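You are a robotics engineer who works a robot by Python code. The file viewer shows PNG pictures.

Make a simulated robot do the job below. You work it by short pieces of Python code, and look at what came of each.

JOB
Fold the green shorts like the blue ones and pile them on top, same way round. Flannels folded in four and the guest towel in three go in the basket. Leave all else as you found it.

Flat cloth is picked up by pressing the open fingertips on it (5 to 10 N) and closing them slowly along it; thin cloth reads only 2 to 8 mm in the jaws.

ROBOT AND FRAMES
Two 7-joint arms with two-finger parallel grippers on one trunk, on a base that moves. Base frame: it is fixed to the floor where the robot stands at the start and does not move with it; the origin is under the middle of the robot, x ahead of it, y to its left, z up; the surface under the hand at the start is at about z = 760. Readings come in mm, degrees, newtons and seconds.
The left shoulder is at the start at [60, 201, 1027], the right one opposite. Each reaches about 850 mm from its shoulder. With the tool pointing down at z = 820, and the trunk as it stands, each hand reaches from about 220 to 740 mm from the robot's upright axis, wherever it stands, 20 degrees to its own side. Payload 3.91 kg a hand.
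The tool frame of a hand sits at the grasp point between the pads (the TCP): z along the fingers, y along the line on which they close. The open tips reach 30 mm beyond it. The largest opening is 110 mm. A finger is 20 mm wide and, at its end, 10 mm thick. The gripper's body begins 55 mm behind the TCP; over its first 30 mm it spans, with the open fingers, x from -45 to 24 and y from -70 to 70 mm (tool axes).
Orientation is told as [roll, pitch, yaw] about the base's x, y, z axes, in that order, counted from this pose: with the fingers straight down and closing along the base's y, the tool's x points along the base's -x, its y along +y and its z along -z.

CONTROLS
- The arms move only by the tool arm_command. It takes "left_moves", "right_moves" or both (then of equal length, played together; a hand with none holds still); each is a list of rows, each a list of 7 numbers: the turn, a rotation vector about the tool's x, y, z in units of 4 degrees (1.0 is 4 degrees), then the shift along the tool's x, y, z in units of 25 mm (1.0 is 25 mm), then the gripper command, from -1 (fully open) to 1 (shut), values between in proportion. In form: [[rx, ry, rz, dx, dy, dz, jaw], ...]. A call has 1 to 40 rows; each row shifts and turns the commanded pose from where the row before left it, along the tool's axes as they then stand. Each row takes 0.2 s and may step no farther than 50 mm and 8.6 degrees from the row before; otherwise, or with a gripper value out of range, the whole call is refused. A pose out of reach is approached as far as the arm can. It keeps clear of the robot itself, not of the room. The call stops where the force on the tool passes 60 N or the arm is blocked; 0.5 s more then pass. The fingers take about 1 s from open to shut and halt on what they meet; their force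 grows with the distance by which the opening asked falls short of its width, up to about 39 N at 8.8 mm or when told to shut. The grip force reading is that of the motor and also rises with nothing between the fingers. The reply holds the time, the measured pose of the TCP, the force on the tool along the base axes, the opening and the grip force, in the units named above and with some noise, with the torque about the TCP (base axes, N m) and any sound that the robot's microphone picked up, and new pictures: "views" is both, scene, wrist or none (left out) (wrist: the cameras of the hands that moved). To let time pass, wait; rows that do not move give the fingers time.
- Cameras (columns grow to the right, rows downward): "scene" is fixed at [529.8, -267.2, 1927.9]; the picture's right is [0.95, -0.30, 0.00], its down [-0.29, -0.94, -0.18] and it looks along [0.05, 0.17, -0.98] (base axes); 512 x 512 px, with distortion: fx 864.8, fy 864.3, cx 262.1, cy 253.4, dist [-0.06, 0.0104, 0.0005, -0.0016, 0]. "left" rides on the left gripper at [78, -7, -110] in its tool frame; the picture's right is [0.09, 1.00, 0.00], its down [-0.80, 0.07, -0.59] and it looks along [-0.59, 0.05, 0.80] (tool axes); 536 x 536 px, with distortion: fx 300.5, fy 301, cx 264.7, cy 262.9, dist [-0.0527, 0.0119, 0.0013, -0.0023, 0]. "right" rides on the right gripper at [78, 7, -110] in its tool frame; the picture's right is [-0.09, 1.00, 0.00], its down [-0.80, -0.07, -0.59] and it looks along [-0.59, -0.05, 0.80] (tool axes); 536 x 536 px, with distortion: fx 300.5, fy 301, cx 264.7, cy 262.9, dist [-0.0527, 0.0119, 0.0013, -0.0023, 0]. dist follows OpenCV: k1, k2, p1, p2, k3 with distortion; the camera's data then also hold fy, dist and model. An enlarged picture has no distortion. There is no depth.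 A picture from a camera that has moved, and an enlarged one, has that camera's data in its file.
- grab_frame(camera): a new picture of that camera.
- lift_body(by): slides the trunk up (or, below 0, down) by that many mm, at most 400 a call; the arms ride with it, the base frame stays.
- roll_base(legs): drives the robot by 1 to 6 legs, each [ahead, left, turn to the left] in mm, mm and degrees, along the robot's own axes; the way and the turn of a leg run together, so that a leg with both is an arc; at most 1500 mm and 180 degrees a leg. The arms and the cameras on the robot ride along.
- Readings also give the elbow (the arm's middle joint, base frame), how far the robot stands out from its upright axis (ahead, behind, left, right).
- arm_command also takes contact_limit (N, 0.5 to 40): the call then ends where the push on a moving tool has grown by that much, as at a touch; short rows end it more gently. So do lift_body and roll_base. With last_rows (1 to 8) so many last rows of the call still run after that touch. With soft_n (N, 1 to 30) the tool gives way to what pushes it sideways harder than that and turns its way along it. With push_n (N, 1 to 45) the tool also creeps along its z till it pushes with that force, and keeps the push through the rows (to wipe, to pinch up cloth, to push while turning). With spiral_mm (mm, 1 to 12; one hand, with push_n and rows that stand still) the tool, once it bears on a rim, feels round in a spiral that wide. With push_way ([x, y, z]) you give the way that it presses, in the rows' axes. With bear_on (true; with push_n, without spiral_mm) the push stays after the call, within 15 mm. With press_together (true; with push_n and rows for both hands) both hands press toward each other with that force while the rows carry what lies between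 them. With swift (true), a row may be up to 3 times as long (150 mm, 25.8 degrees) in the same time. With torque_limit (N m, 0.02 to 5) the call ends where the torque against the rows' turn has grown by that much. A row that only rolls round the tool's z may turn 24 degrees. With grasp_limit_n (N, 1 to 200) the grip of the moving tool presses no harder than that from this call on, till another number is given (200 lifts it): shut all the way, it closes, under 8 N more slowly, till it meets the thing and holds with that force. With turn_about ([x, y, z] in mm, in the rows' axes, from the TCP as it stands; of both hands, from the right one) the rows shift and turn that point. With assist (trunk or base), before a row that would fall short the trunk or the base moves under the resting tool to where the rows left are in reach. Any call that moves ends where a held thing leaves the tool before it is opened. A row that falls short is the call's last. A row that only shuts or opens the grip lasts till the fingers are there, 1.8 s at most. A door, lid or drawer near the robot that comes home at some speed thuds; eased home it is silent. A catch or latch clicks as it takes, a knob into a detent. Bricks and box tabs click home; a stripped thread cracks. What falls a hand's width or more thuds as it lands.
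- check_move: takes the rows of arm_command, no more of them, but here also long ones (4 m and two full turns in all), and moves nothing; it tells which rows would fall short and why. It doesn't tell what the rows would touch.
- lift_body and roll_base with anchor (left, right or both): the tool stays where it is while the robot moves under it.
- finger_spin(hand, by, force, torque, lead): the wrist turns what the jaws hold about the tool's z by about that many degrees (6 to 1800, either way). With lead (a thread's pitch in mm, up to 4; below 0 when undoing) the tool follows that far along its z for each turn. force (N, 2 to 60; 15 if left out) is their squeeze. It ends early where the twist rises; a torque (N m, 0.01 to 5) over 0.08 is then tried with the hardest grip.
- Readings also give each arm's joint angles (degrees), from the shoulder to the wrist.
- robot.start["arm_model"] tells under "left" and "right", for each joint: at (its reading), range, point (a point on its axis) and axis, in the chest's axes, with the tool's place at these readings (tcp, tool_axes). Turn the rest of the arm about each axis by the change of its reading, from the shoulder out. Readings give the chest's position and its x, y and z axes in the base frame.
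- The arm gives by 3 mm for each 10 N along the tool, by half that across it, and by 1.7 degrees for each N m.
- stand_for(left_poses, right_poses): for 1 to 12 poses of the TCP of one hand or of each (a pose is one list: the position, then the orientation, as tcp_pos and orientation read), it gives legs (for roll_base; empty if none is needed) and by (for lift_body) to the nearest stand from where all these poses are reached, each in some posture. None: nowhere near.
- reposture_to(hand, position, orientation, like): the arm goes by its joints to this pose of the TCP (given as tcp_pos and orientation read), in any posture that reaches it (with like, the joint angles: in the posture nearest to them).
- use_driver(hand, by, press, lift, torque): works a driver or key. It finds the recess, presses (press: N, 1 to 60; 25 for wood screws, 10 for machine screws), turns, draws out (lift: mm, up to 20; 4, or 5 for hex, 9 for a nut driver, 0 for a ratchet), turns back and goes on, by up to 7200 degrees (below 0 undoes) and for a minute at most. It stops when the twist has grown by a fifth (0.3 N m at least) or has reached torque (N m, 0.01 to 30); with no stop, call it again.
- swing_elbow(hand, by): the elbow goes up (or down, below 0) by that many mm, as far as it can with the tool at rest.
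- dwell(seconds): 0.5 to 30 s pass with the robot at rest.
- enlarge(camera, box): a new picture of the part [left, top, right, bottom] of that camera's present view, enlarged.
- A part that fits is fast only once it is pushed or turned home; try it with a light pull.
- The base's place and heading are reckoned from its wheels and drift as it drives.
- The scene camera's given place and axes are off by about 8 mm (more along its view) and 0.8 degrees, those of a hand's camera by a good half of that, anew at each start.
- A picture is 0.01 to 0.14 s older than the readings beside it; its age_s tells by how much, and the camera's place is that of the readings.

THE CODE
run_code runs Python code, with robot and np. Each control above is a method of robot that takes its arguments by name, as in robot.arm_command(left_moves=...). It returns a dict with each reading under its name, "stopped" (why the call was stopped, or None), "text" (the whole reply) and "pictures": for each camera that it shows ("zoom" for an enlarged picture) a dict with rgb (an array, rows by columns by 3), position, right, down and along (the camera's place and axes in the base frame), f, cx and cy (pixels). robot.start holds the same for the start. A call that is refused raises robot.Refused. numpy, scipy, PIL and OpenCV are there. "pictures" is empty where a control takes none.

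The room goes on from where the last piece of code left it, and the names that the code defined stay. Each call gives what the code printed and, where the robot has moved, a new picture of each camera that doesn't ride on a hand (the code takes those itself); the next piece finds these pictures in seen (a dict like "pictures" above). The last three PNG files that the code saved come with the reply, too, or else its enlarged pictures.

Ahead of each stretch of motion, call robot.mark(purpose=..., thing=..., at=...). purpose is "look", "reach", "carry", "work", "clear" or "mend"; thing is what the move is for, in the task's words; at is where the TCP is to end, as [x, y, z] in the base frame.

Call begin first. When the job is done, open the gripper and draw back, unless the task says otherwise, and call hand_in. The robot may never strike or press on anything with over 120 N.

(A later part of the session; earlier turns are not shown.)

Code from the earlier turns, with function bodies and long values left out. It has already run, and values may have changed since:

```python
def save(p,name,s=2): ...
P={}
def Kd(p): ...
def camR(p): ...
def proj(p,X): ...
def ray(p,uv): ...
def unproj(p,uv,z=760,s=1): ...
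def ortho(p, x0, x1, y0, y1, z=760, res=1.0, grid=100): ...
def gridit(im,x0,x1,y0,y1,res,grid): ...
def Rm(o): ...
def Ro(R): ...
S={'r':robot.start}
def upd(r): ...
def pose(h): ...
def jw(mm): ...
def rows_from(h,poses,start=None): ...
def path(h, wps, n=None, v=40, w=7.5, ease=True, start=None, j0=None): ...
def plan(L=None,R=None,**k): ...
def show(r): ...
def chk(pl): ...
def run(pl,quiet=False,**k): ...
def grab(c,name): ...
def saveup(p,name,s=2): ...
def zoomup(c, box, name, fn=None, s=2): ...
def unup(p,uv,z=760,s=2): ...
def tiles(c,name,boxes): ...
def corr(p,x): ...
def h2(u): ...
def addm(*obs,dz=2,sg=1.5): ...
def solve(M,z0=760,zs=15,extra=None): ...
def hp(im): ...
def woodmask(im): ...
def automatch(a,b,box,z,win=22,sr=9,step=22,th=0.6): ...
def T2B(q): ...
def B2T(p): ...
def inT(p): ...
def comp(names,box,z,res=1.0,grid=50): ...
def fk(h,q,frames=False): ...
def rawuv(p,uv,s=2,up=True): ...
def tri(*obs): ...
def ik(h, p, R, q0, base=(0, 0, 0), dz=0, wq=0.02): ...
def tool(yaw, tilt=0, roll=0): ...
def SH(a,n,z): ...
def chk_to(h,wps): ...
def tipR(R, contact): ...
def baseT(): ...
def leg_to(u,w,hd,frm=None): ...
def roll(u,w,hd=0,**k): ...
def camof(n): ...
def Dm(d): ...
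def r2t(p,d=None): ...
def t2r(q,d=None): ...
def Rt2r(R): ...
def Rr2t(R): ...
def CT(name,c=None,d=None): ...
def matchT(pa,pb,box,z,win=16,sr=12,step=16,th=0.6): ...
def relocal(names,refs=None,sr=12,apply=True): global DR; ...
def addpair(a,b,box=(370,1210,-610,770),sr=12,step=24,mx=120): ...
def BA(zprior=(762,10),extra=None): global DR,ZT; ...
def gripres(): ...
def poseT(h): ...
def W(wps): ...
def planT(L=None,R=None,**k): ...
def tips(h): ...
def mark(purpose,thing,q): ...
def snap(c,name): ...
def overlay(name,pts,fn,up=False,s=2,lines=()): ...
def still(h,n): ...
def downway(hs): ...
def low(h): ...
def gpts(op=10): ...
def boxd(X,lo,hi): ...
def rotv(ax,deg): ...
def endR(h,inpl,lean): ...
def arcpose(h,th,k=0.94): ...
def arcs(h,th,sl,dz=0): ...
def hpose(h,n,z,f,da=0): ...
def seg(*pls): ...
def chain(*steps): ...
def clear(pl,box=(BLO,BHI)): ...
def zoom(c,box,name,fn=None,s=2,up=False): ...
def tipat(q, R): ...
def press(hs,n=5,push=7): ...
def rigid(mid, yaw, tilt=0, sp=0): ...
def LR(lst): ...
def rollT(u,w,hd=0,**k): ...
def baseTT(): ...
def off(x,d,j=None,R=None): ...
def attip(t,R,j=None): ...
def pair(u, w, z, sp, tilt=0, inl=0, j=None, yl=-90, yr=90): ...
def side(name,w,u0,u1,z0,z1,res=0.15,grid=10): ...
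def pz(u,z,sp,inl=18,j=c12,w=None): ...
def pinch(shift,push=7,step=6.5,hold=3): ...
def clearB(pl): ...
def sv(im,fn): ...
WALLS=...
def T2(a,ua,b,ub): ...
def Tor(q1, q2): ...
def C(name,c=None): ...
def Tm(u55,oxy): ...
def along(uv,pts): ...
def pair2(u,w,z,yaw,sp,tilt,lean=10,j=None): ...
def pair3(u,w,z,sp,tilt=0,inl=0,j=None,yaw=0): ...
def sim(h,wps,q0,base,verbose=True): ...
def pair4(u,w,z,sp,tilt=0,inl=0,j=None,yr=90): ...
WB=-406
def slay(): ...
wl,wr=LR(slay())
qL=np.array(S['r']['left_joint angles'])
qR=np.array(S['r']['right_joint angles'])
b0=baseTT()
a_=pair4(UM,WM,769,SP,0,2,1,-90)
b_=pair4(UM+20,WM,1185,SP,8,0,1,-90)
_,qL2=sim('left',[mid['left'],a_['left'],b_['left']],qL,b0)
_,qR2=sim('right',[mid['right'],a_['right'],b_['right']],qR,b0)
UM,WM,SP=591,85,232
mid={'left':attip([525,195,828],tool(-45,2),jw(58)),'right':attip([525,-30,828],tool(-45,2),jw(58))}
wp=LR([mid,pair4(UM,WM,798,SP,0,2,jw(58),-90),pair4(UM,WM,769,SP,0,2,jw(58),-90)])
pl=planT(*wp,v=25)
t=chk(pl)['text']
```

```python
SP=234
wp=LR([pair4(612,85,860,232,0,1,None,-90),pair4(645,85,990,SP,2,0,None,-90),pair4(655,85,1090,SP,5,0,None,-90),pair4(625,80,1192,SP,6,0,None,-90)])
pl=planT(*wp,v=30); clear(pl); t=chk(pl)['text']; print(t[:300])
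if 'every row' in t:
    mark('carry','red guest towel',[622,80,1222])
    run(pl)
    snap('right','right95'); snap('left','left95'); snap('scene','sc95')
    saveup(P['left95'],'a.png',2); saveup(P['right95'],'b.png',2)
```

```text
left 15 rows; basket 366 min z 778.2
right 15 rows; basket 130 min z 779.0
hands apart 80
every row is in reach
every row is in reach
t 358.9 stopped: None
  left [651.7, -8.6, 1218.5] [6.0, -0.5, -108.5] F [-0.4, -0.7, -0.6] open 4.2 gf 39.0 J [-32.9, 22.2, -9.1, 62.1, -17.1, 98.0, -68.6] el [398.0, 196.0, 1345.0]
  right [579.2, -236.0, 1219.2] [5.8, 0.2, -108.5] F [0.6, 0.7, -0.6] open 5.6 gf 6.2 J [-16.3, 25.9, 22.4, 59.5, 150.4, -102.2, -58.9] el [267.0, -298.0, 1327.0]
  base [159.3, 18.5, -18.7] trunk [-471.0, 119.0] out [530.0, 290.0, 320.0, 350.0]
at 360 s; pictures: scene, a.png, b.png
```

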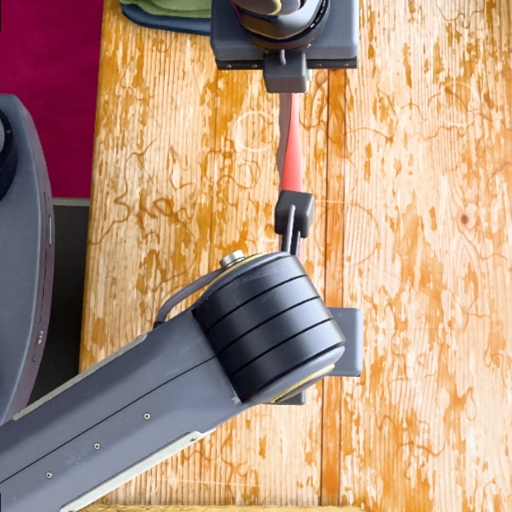

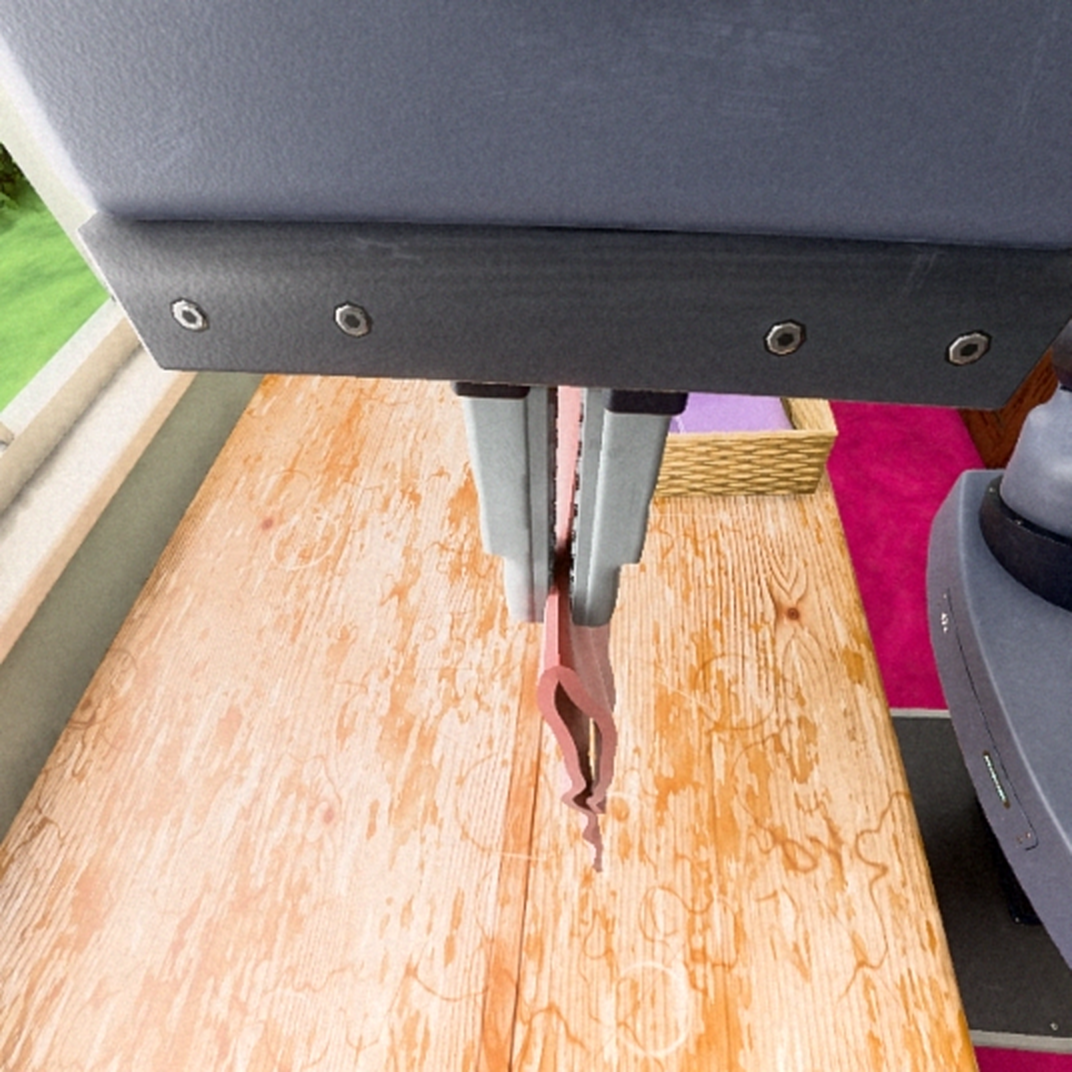

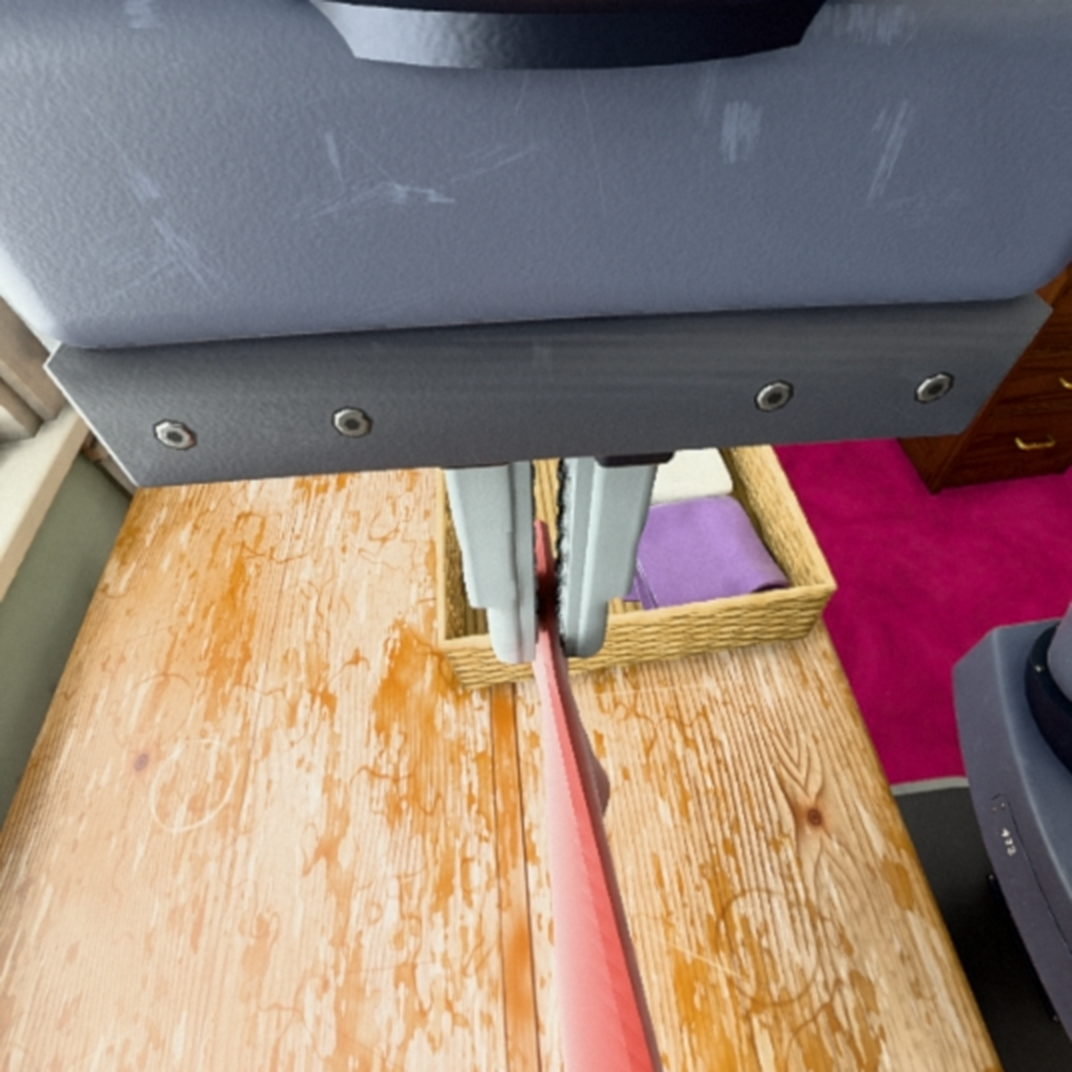

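```python
print(baseTT())
mark('carry','red guest towel',[598,-402,1222])
rollT(121,-412,0)
snap('right','right96'); snap('left','left96')
relocal(['left96','right96'],refs=['sc18','left83','left86','right86'],sr=18)
print(baseTT(),tips('left'),tips('right'))
saveup(P['left96'],'a.png',2); sv(ortho(CT('left96'),330,800,-660,-160,z=855,res=0.5,grid=50),'b.png'); sv(ortho(CT('right96'),330,800,-660,-160,z=855,res=0.5,grid=50),'c.png')
```

```text
[144.7  68.9  -0.2]
leg [ -22.6 -480.9    0.2]
t 364.0 stopped: None
  left [476.7, -456.1, 1219.1] [6.3, -0.2, -107.7] F [0.0, -0.3, 0.1] open 4.2 gf 39.1 J [-33.1, 22.1, -9.1, 62.2, -17.5, 97.9, -68.5] el [220.0, -255.0, 1345.0]
  right [407.7, -684.5, 1219.0] [5.8, 0.3, -107.7] F [0.6, 0.4, -0.5] open 5.6 gf 5.9 J [-16.3, 25.9, 22.4, 59.6, 150.4, -102.2, -58.8] el [97.0, -751.0, 1327.0]
  base [-9.6, -431.7, -17.7] trunk [-471.0, 119.0] out [530.0, 290.0, 320.0, 350.0]
baseT [ 131.5 -411.3    1.3]
left96 sc18 96 [1.3 0.9] [0.1 1.2]
left96 left83 111 [2.3 1.7] [3.1 2.3]
left96 left86 97 [2.5 0.3] [3.7 3.3]
left96 right86 22 [2.1 1. ] [2.6 4.1]
right96 left86 3 [4.  0.6] [1.9 3.1]
right96 right86 9 [3.5 2.1] [4.8 5. ]
shift at [ 789.4 -233.4] [1.86, 1.01, 0.07] med res 0.7064943583687864 DR [0.99, 0.92, -0.48]
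[ 129.  -411.5    0.8] [ 601.2 -280.2 1189.3] [ 608.  -518.4 1189.2]
at 365 s; pictures: scene, a.png, b.png, c.png
```

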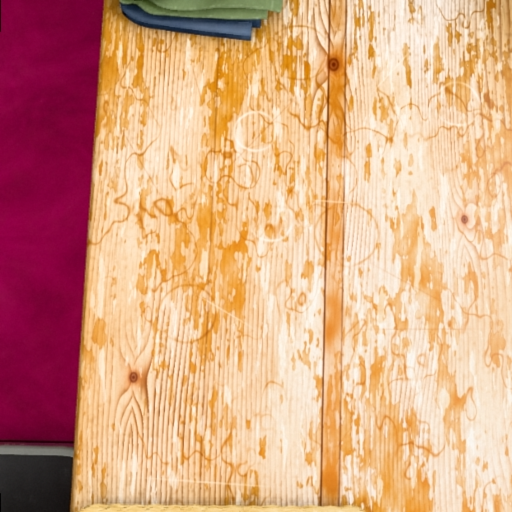

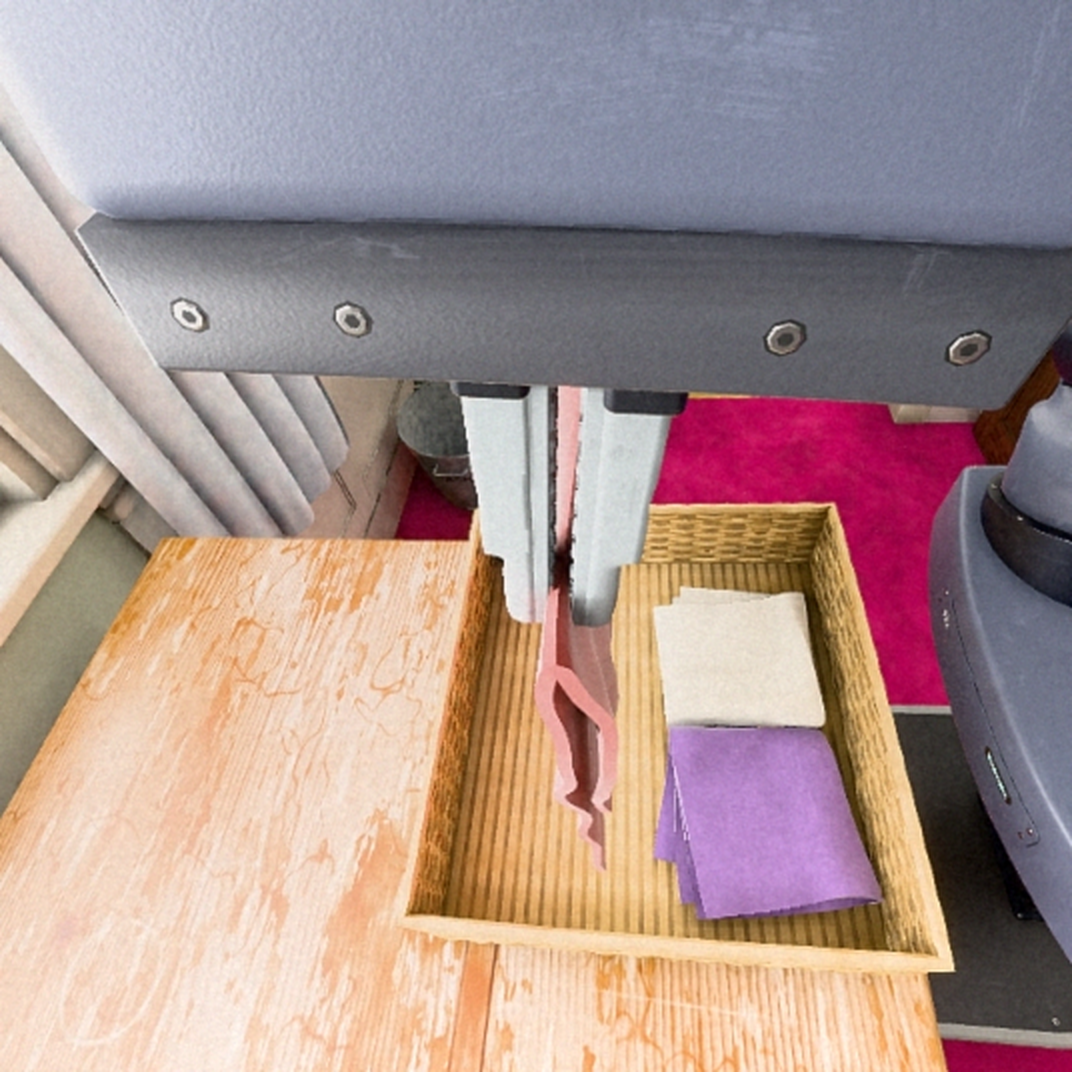

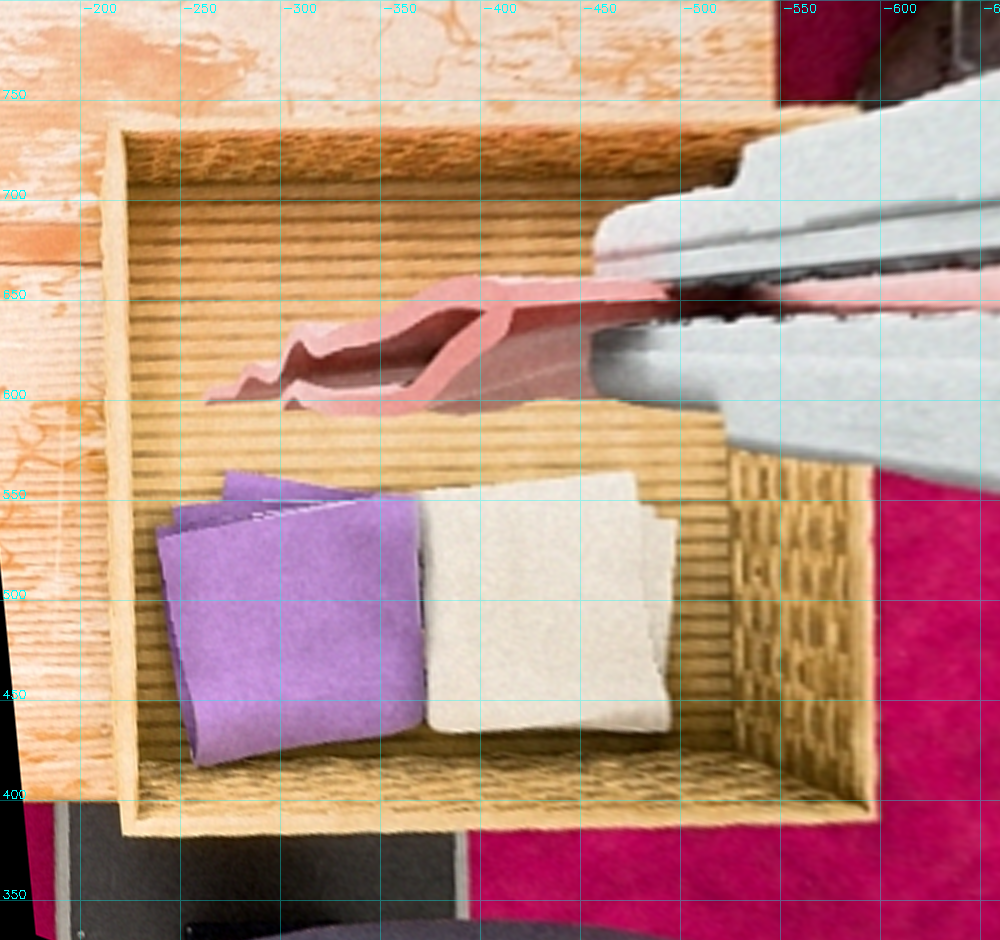

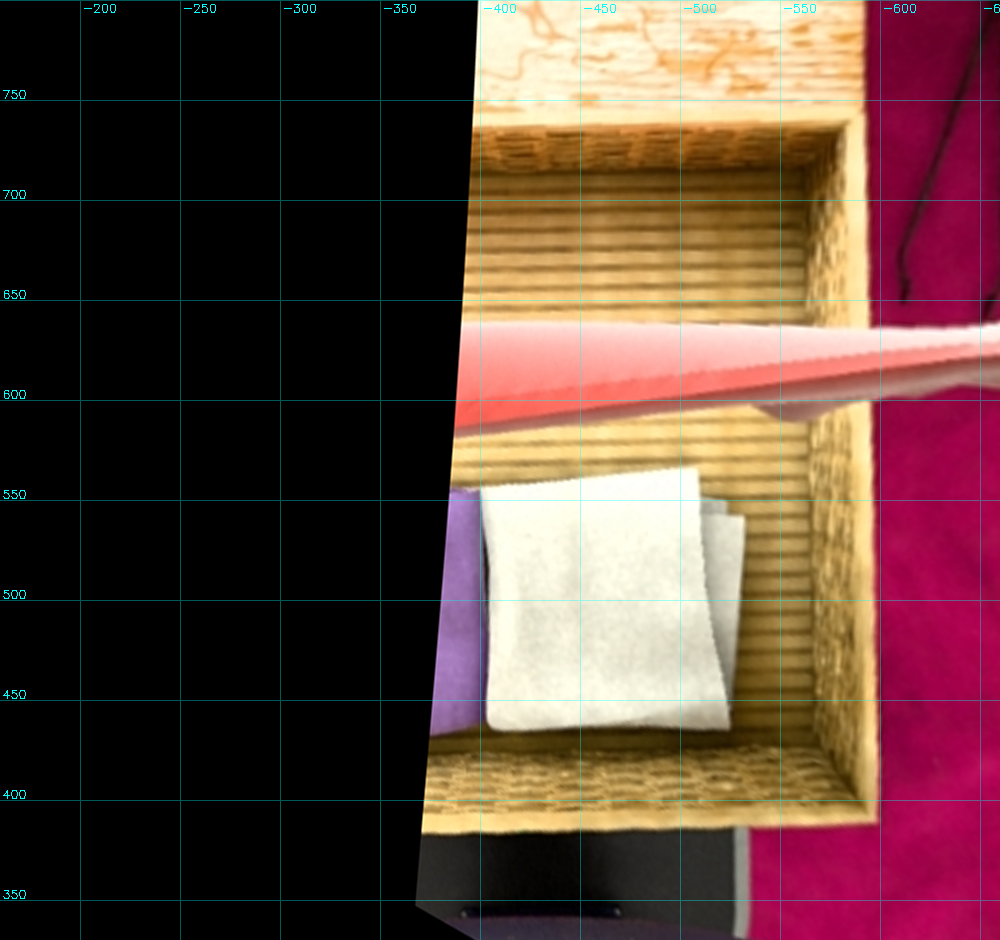

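```python
def pair5(u,w,z,sp,tilt=0,j=None,yaw=0.9):
    Y=rotv([0,0,1],yaw); Bm=Y@rotv([0,1,0],-tilt); e=Y@np.array([0,1.,0]); c=np.array([u,w,z],float)
    return {'left':attip(c+e*sp/2,Bm@tool(-90,0),j),'right':attip(c-e*sp/2,Bm@tool(-90,0),j)}
WB=-402; SP=234
wp=LR([pair5(578,WB,1135,SP,2),pair5(566,WB,1080,SP,0),pair5(592,WB,1046,SP,0),pair5(660,WB,975,SP,0),pair5(724,WB,908,SP,3)])
pl=planT(*wp,v=20); clearB(pl); t=chk(pl)['text']; print(t[:300])
if 'every row' in t:
    mark('work','red guest towel',[724,WB,938])
    run(pl)
    snap('right','right97'); snap('left','left97')
    saveup(P['left97'],'a.png',2); saveup(P['right97'],'b.png',2)
```

```text
left 18 rows {'near': 262, 'far': 54, 'left': 70, 'right': 289} min z 909.5
right 18 rows {'near': 265, 'far': 54, 'left': 263, 'right': 79} min z 909.5
hands apart 80
every row is in reach
every row is in reach
t 372.5 stopped: None
  left [591.5, -498.8, 938.0] [3.2, -0.1, -107.6] F [-0.4, 0.2, -0.2] open 4.2 gf 39.5 J [-17.0, 49.2, -9.2, 68.3, -14.8, 64.0, -72.8] el [340.0, -331.0, 1261.0]
  right [520.8, -723.0, 937.6] [2.9, 0.0, -107.7] F [0.3, 0.0, -0.4] open 5.4 gf 6.7 J [-4.8, 51.1, 16.2, 66.9, 144.9, -69.7, -60.9] el [216.0, -775.0, 1234.0]
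  base [-9.6, -431.5, -17.7] trunk [-471.0, 119.0] out [650.0, 290.0, 290.0, 330.0]
at 374 s; pictures: scene, a.png, b.png
```

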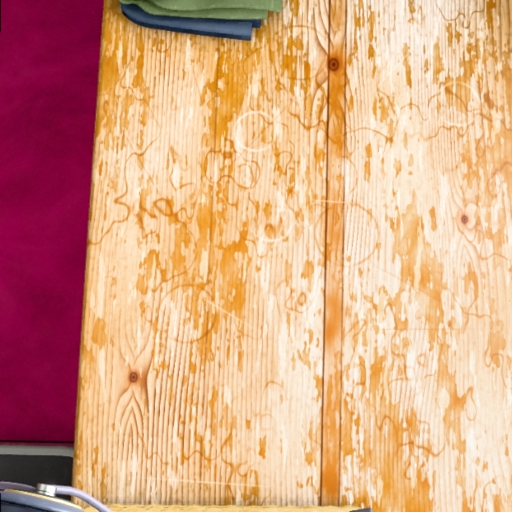

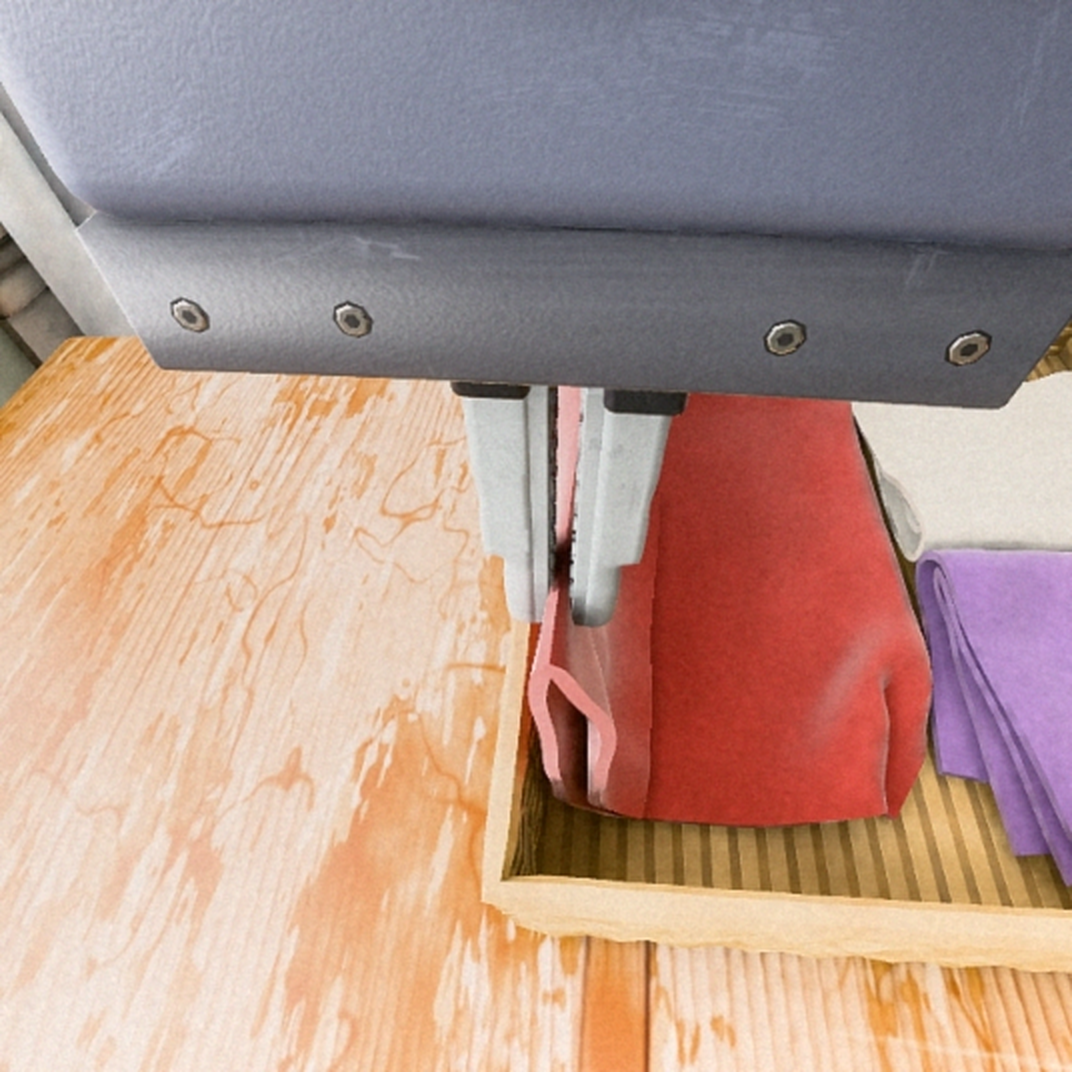

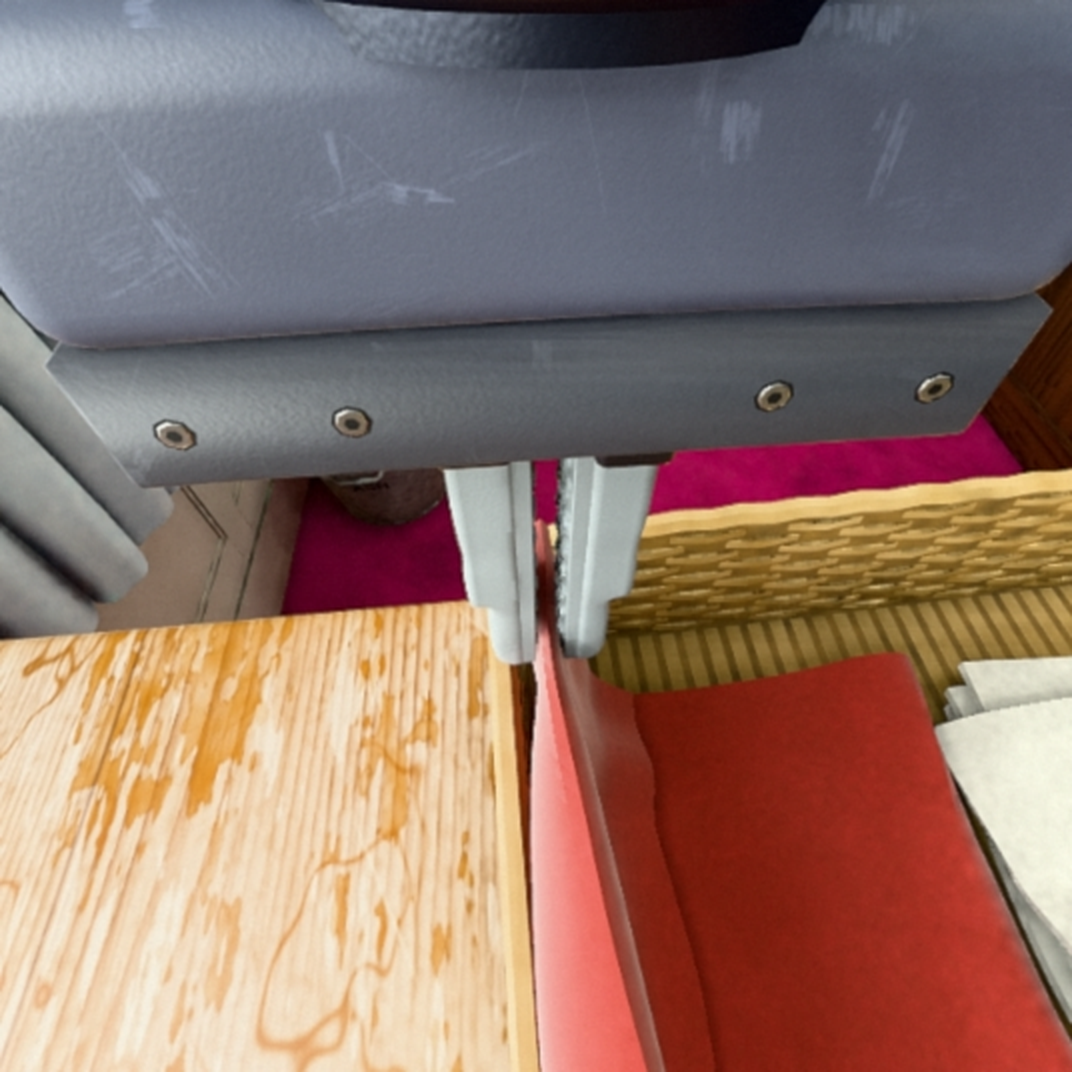

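```python
zoomup('left',[740,600,1000,860],'zl97',fn='a.png')
zoomup('left',[500,620,740,860],'zl97b',fn='b.png')
zoomup('right',[760,600,1020,860],'zr97',fn='c.png')
print(unup(CT('left97'),[(897,816),(930,690),(915,620),(855,420),(645,818)],772)[:,:2])
print(unup(CT('right97'),[(907,655),(950,790),(1050,1030),(635,697),(715,1060)],772)[:,:2])
```

```text
[[ 585.3 -268.4]
 [ 557.9 -325.5]
 [ 555.6 -362.7]
 [ 555.7 -508.8]
 [ 688.3 -259.7]]
[[ 550.3 -557.6]
 [ 558.4 -494.1]
 [ 560.5 -411. ]
 [ 686.  -550.6]
 [ 680.2 -413.4]]
at 379 s; pictures: a.png, b.png, c.png
```

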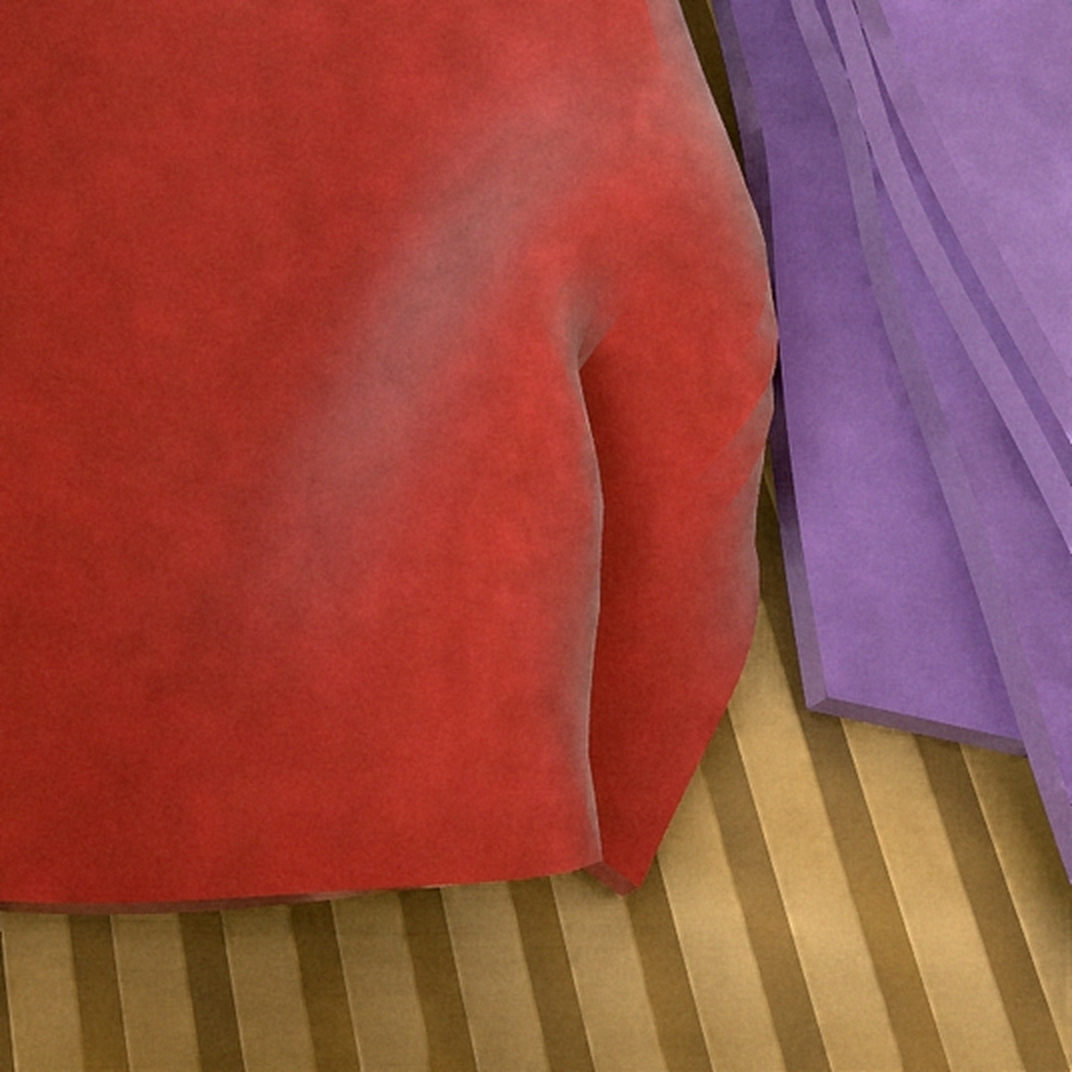

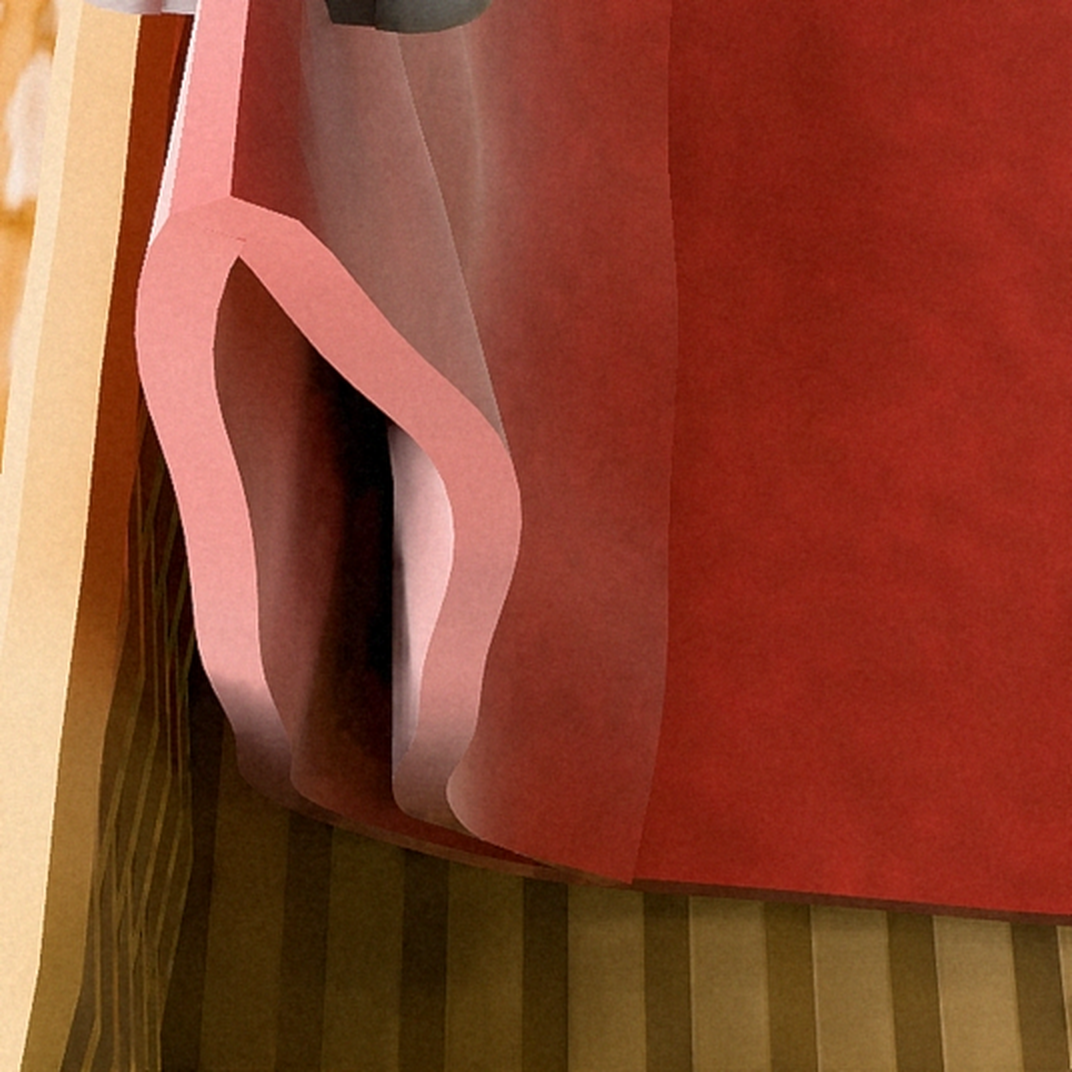

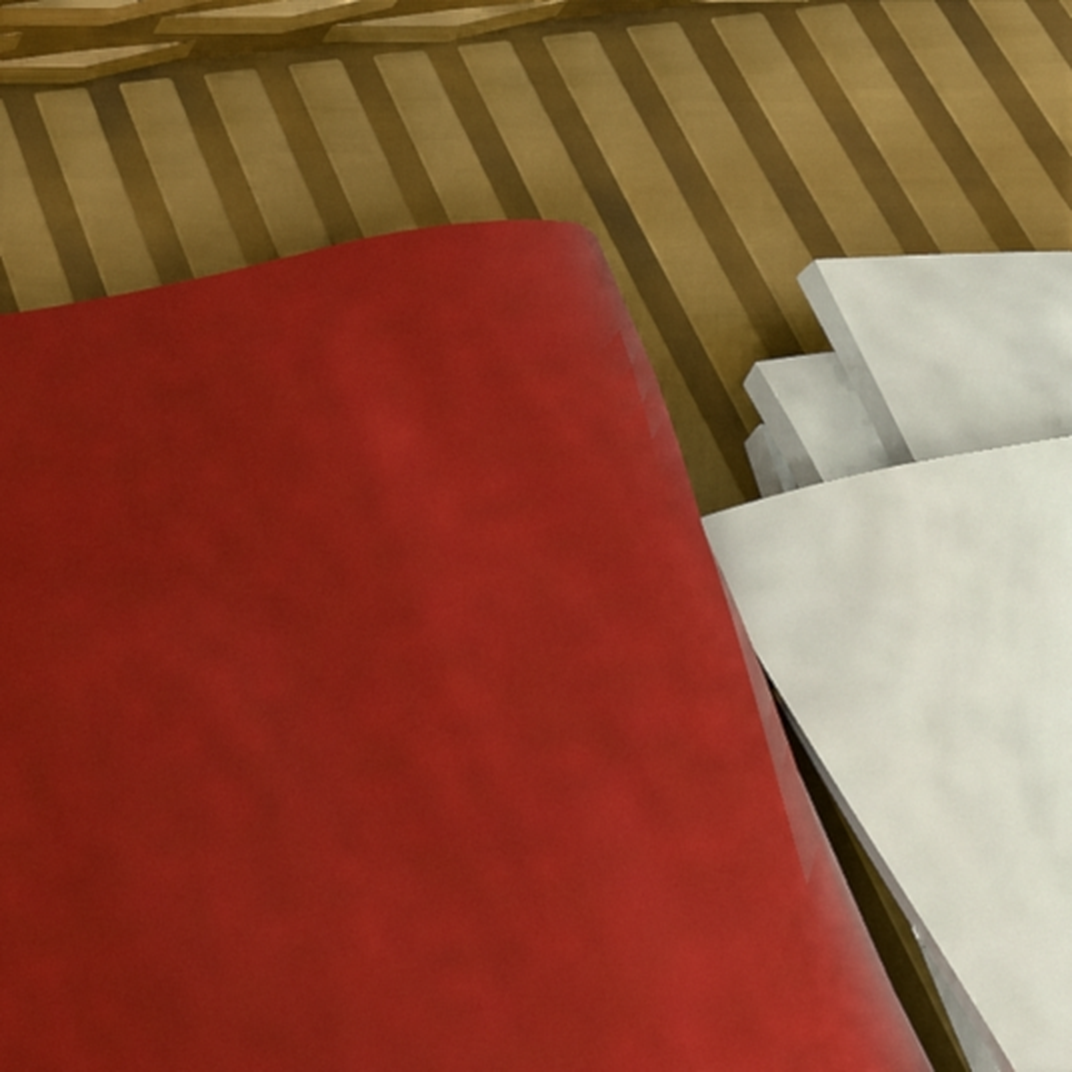

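```python
import inspect
print(tips('left'),tips('right'),baseTT())
snap('left','left98'); snap('right','right98'); snap('scene','sc98')
saveup(P['left98'],'l98.png',2); saveup(P['right98'],'r98.png',2)
save(P['sc98'],'s98.png') if False else None
from PIL import Image
Image.fromarray(P['sc98']['rgb']).resize((1024,1024),Image.LANCZOS).save('s98.png')
```

```text
[ 722.  -284.2  908. ] [ 726.  -519.2  907.6] [ 129.  -411.3    0.8]
at 382 s; pictures: l98.png, r98.png, s98.png
```

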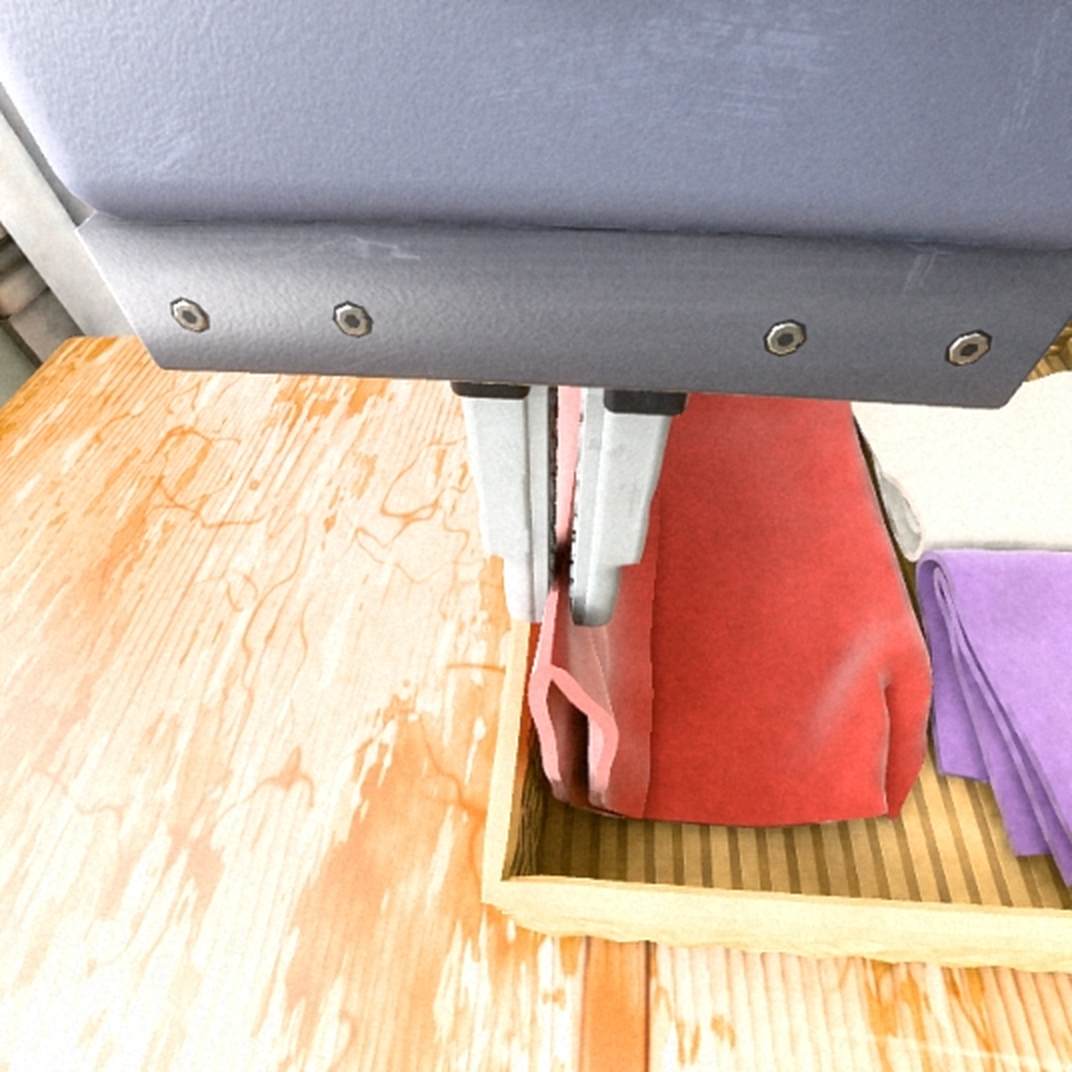

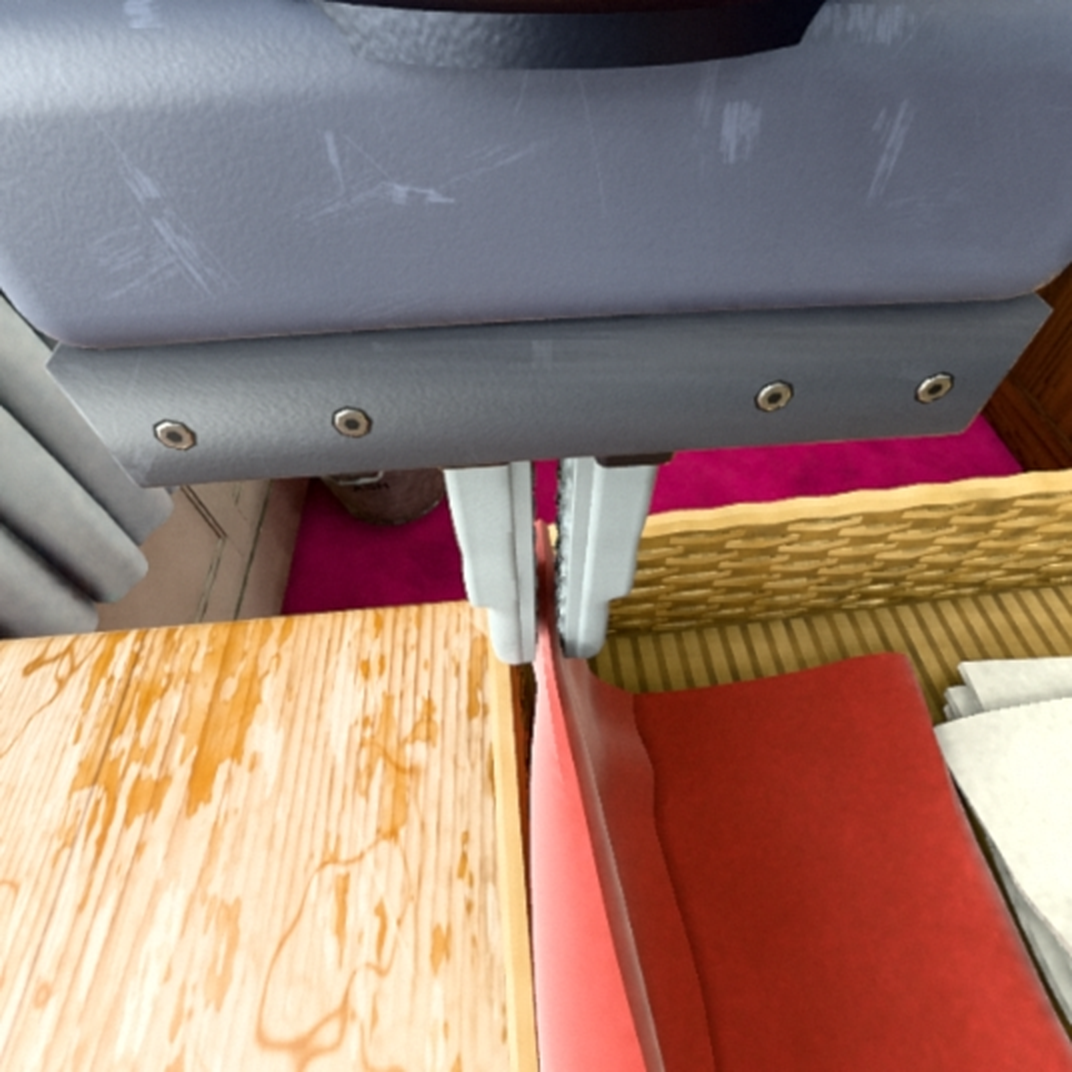

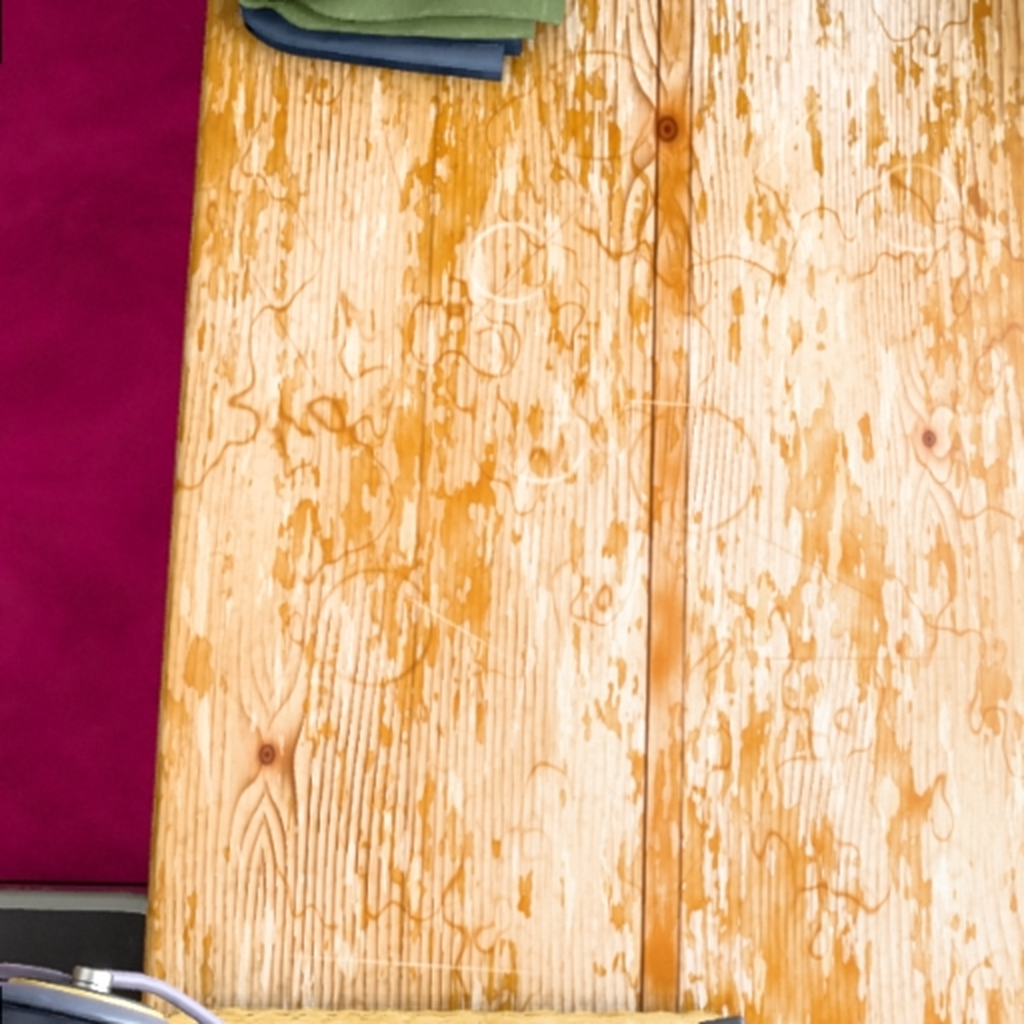

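```python
zoomup('left',[740,520,1040,860],'left98a',fn='a.png')
zoomup('right',[780,580,1072,900],'right98a',fn='b.png')
zoomup('left',[780,380,1020,620],'left98b',fn='c.png')
for uv in [(890,815),(928,680),(915,600),(855,405),(885,680),(650,820),(600,810),(560,795)]:
    print(uv, unup(P['left98'],uv,770))
for uv in [(905,655),(935,740),(1060,1030),(635,692),(760,680)]:
    print(uv, unup(P['right98'],uv,770))
```

```text
(890, 815) [[ 460.  -446.8  770. ]]
(928, 680) [[ 409.5 -497.5  770. ]]
(915, 600) [[ 390.1 -539.1  770. ]]
(855, 405) [[ 340.6 -685.7  770. ]]
(885, 680) [[ 429.3 -502.8  770. ]]
(650, 820) [[ 559.3 -469.6  770. ]]
(600, 810) [[ 579.  -478.6  770. ]]
(560, 795) [[ 594.4 -488.8  770. ]]
(905, 655) [[ 341.8 -703.3  770. ]]
(935, 740) [[ 359.1 -664.3  770. ]]
(1060, 1030) [[ 394.4 -564.1  770. ]]
(635, 692) [[ 472.2 -741.6  770. ]]
(760, 680) [[ 414.3 -722.1  770. ]]
at 387 s; pictures: a.png, b.png, c.png
```

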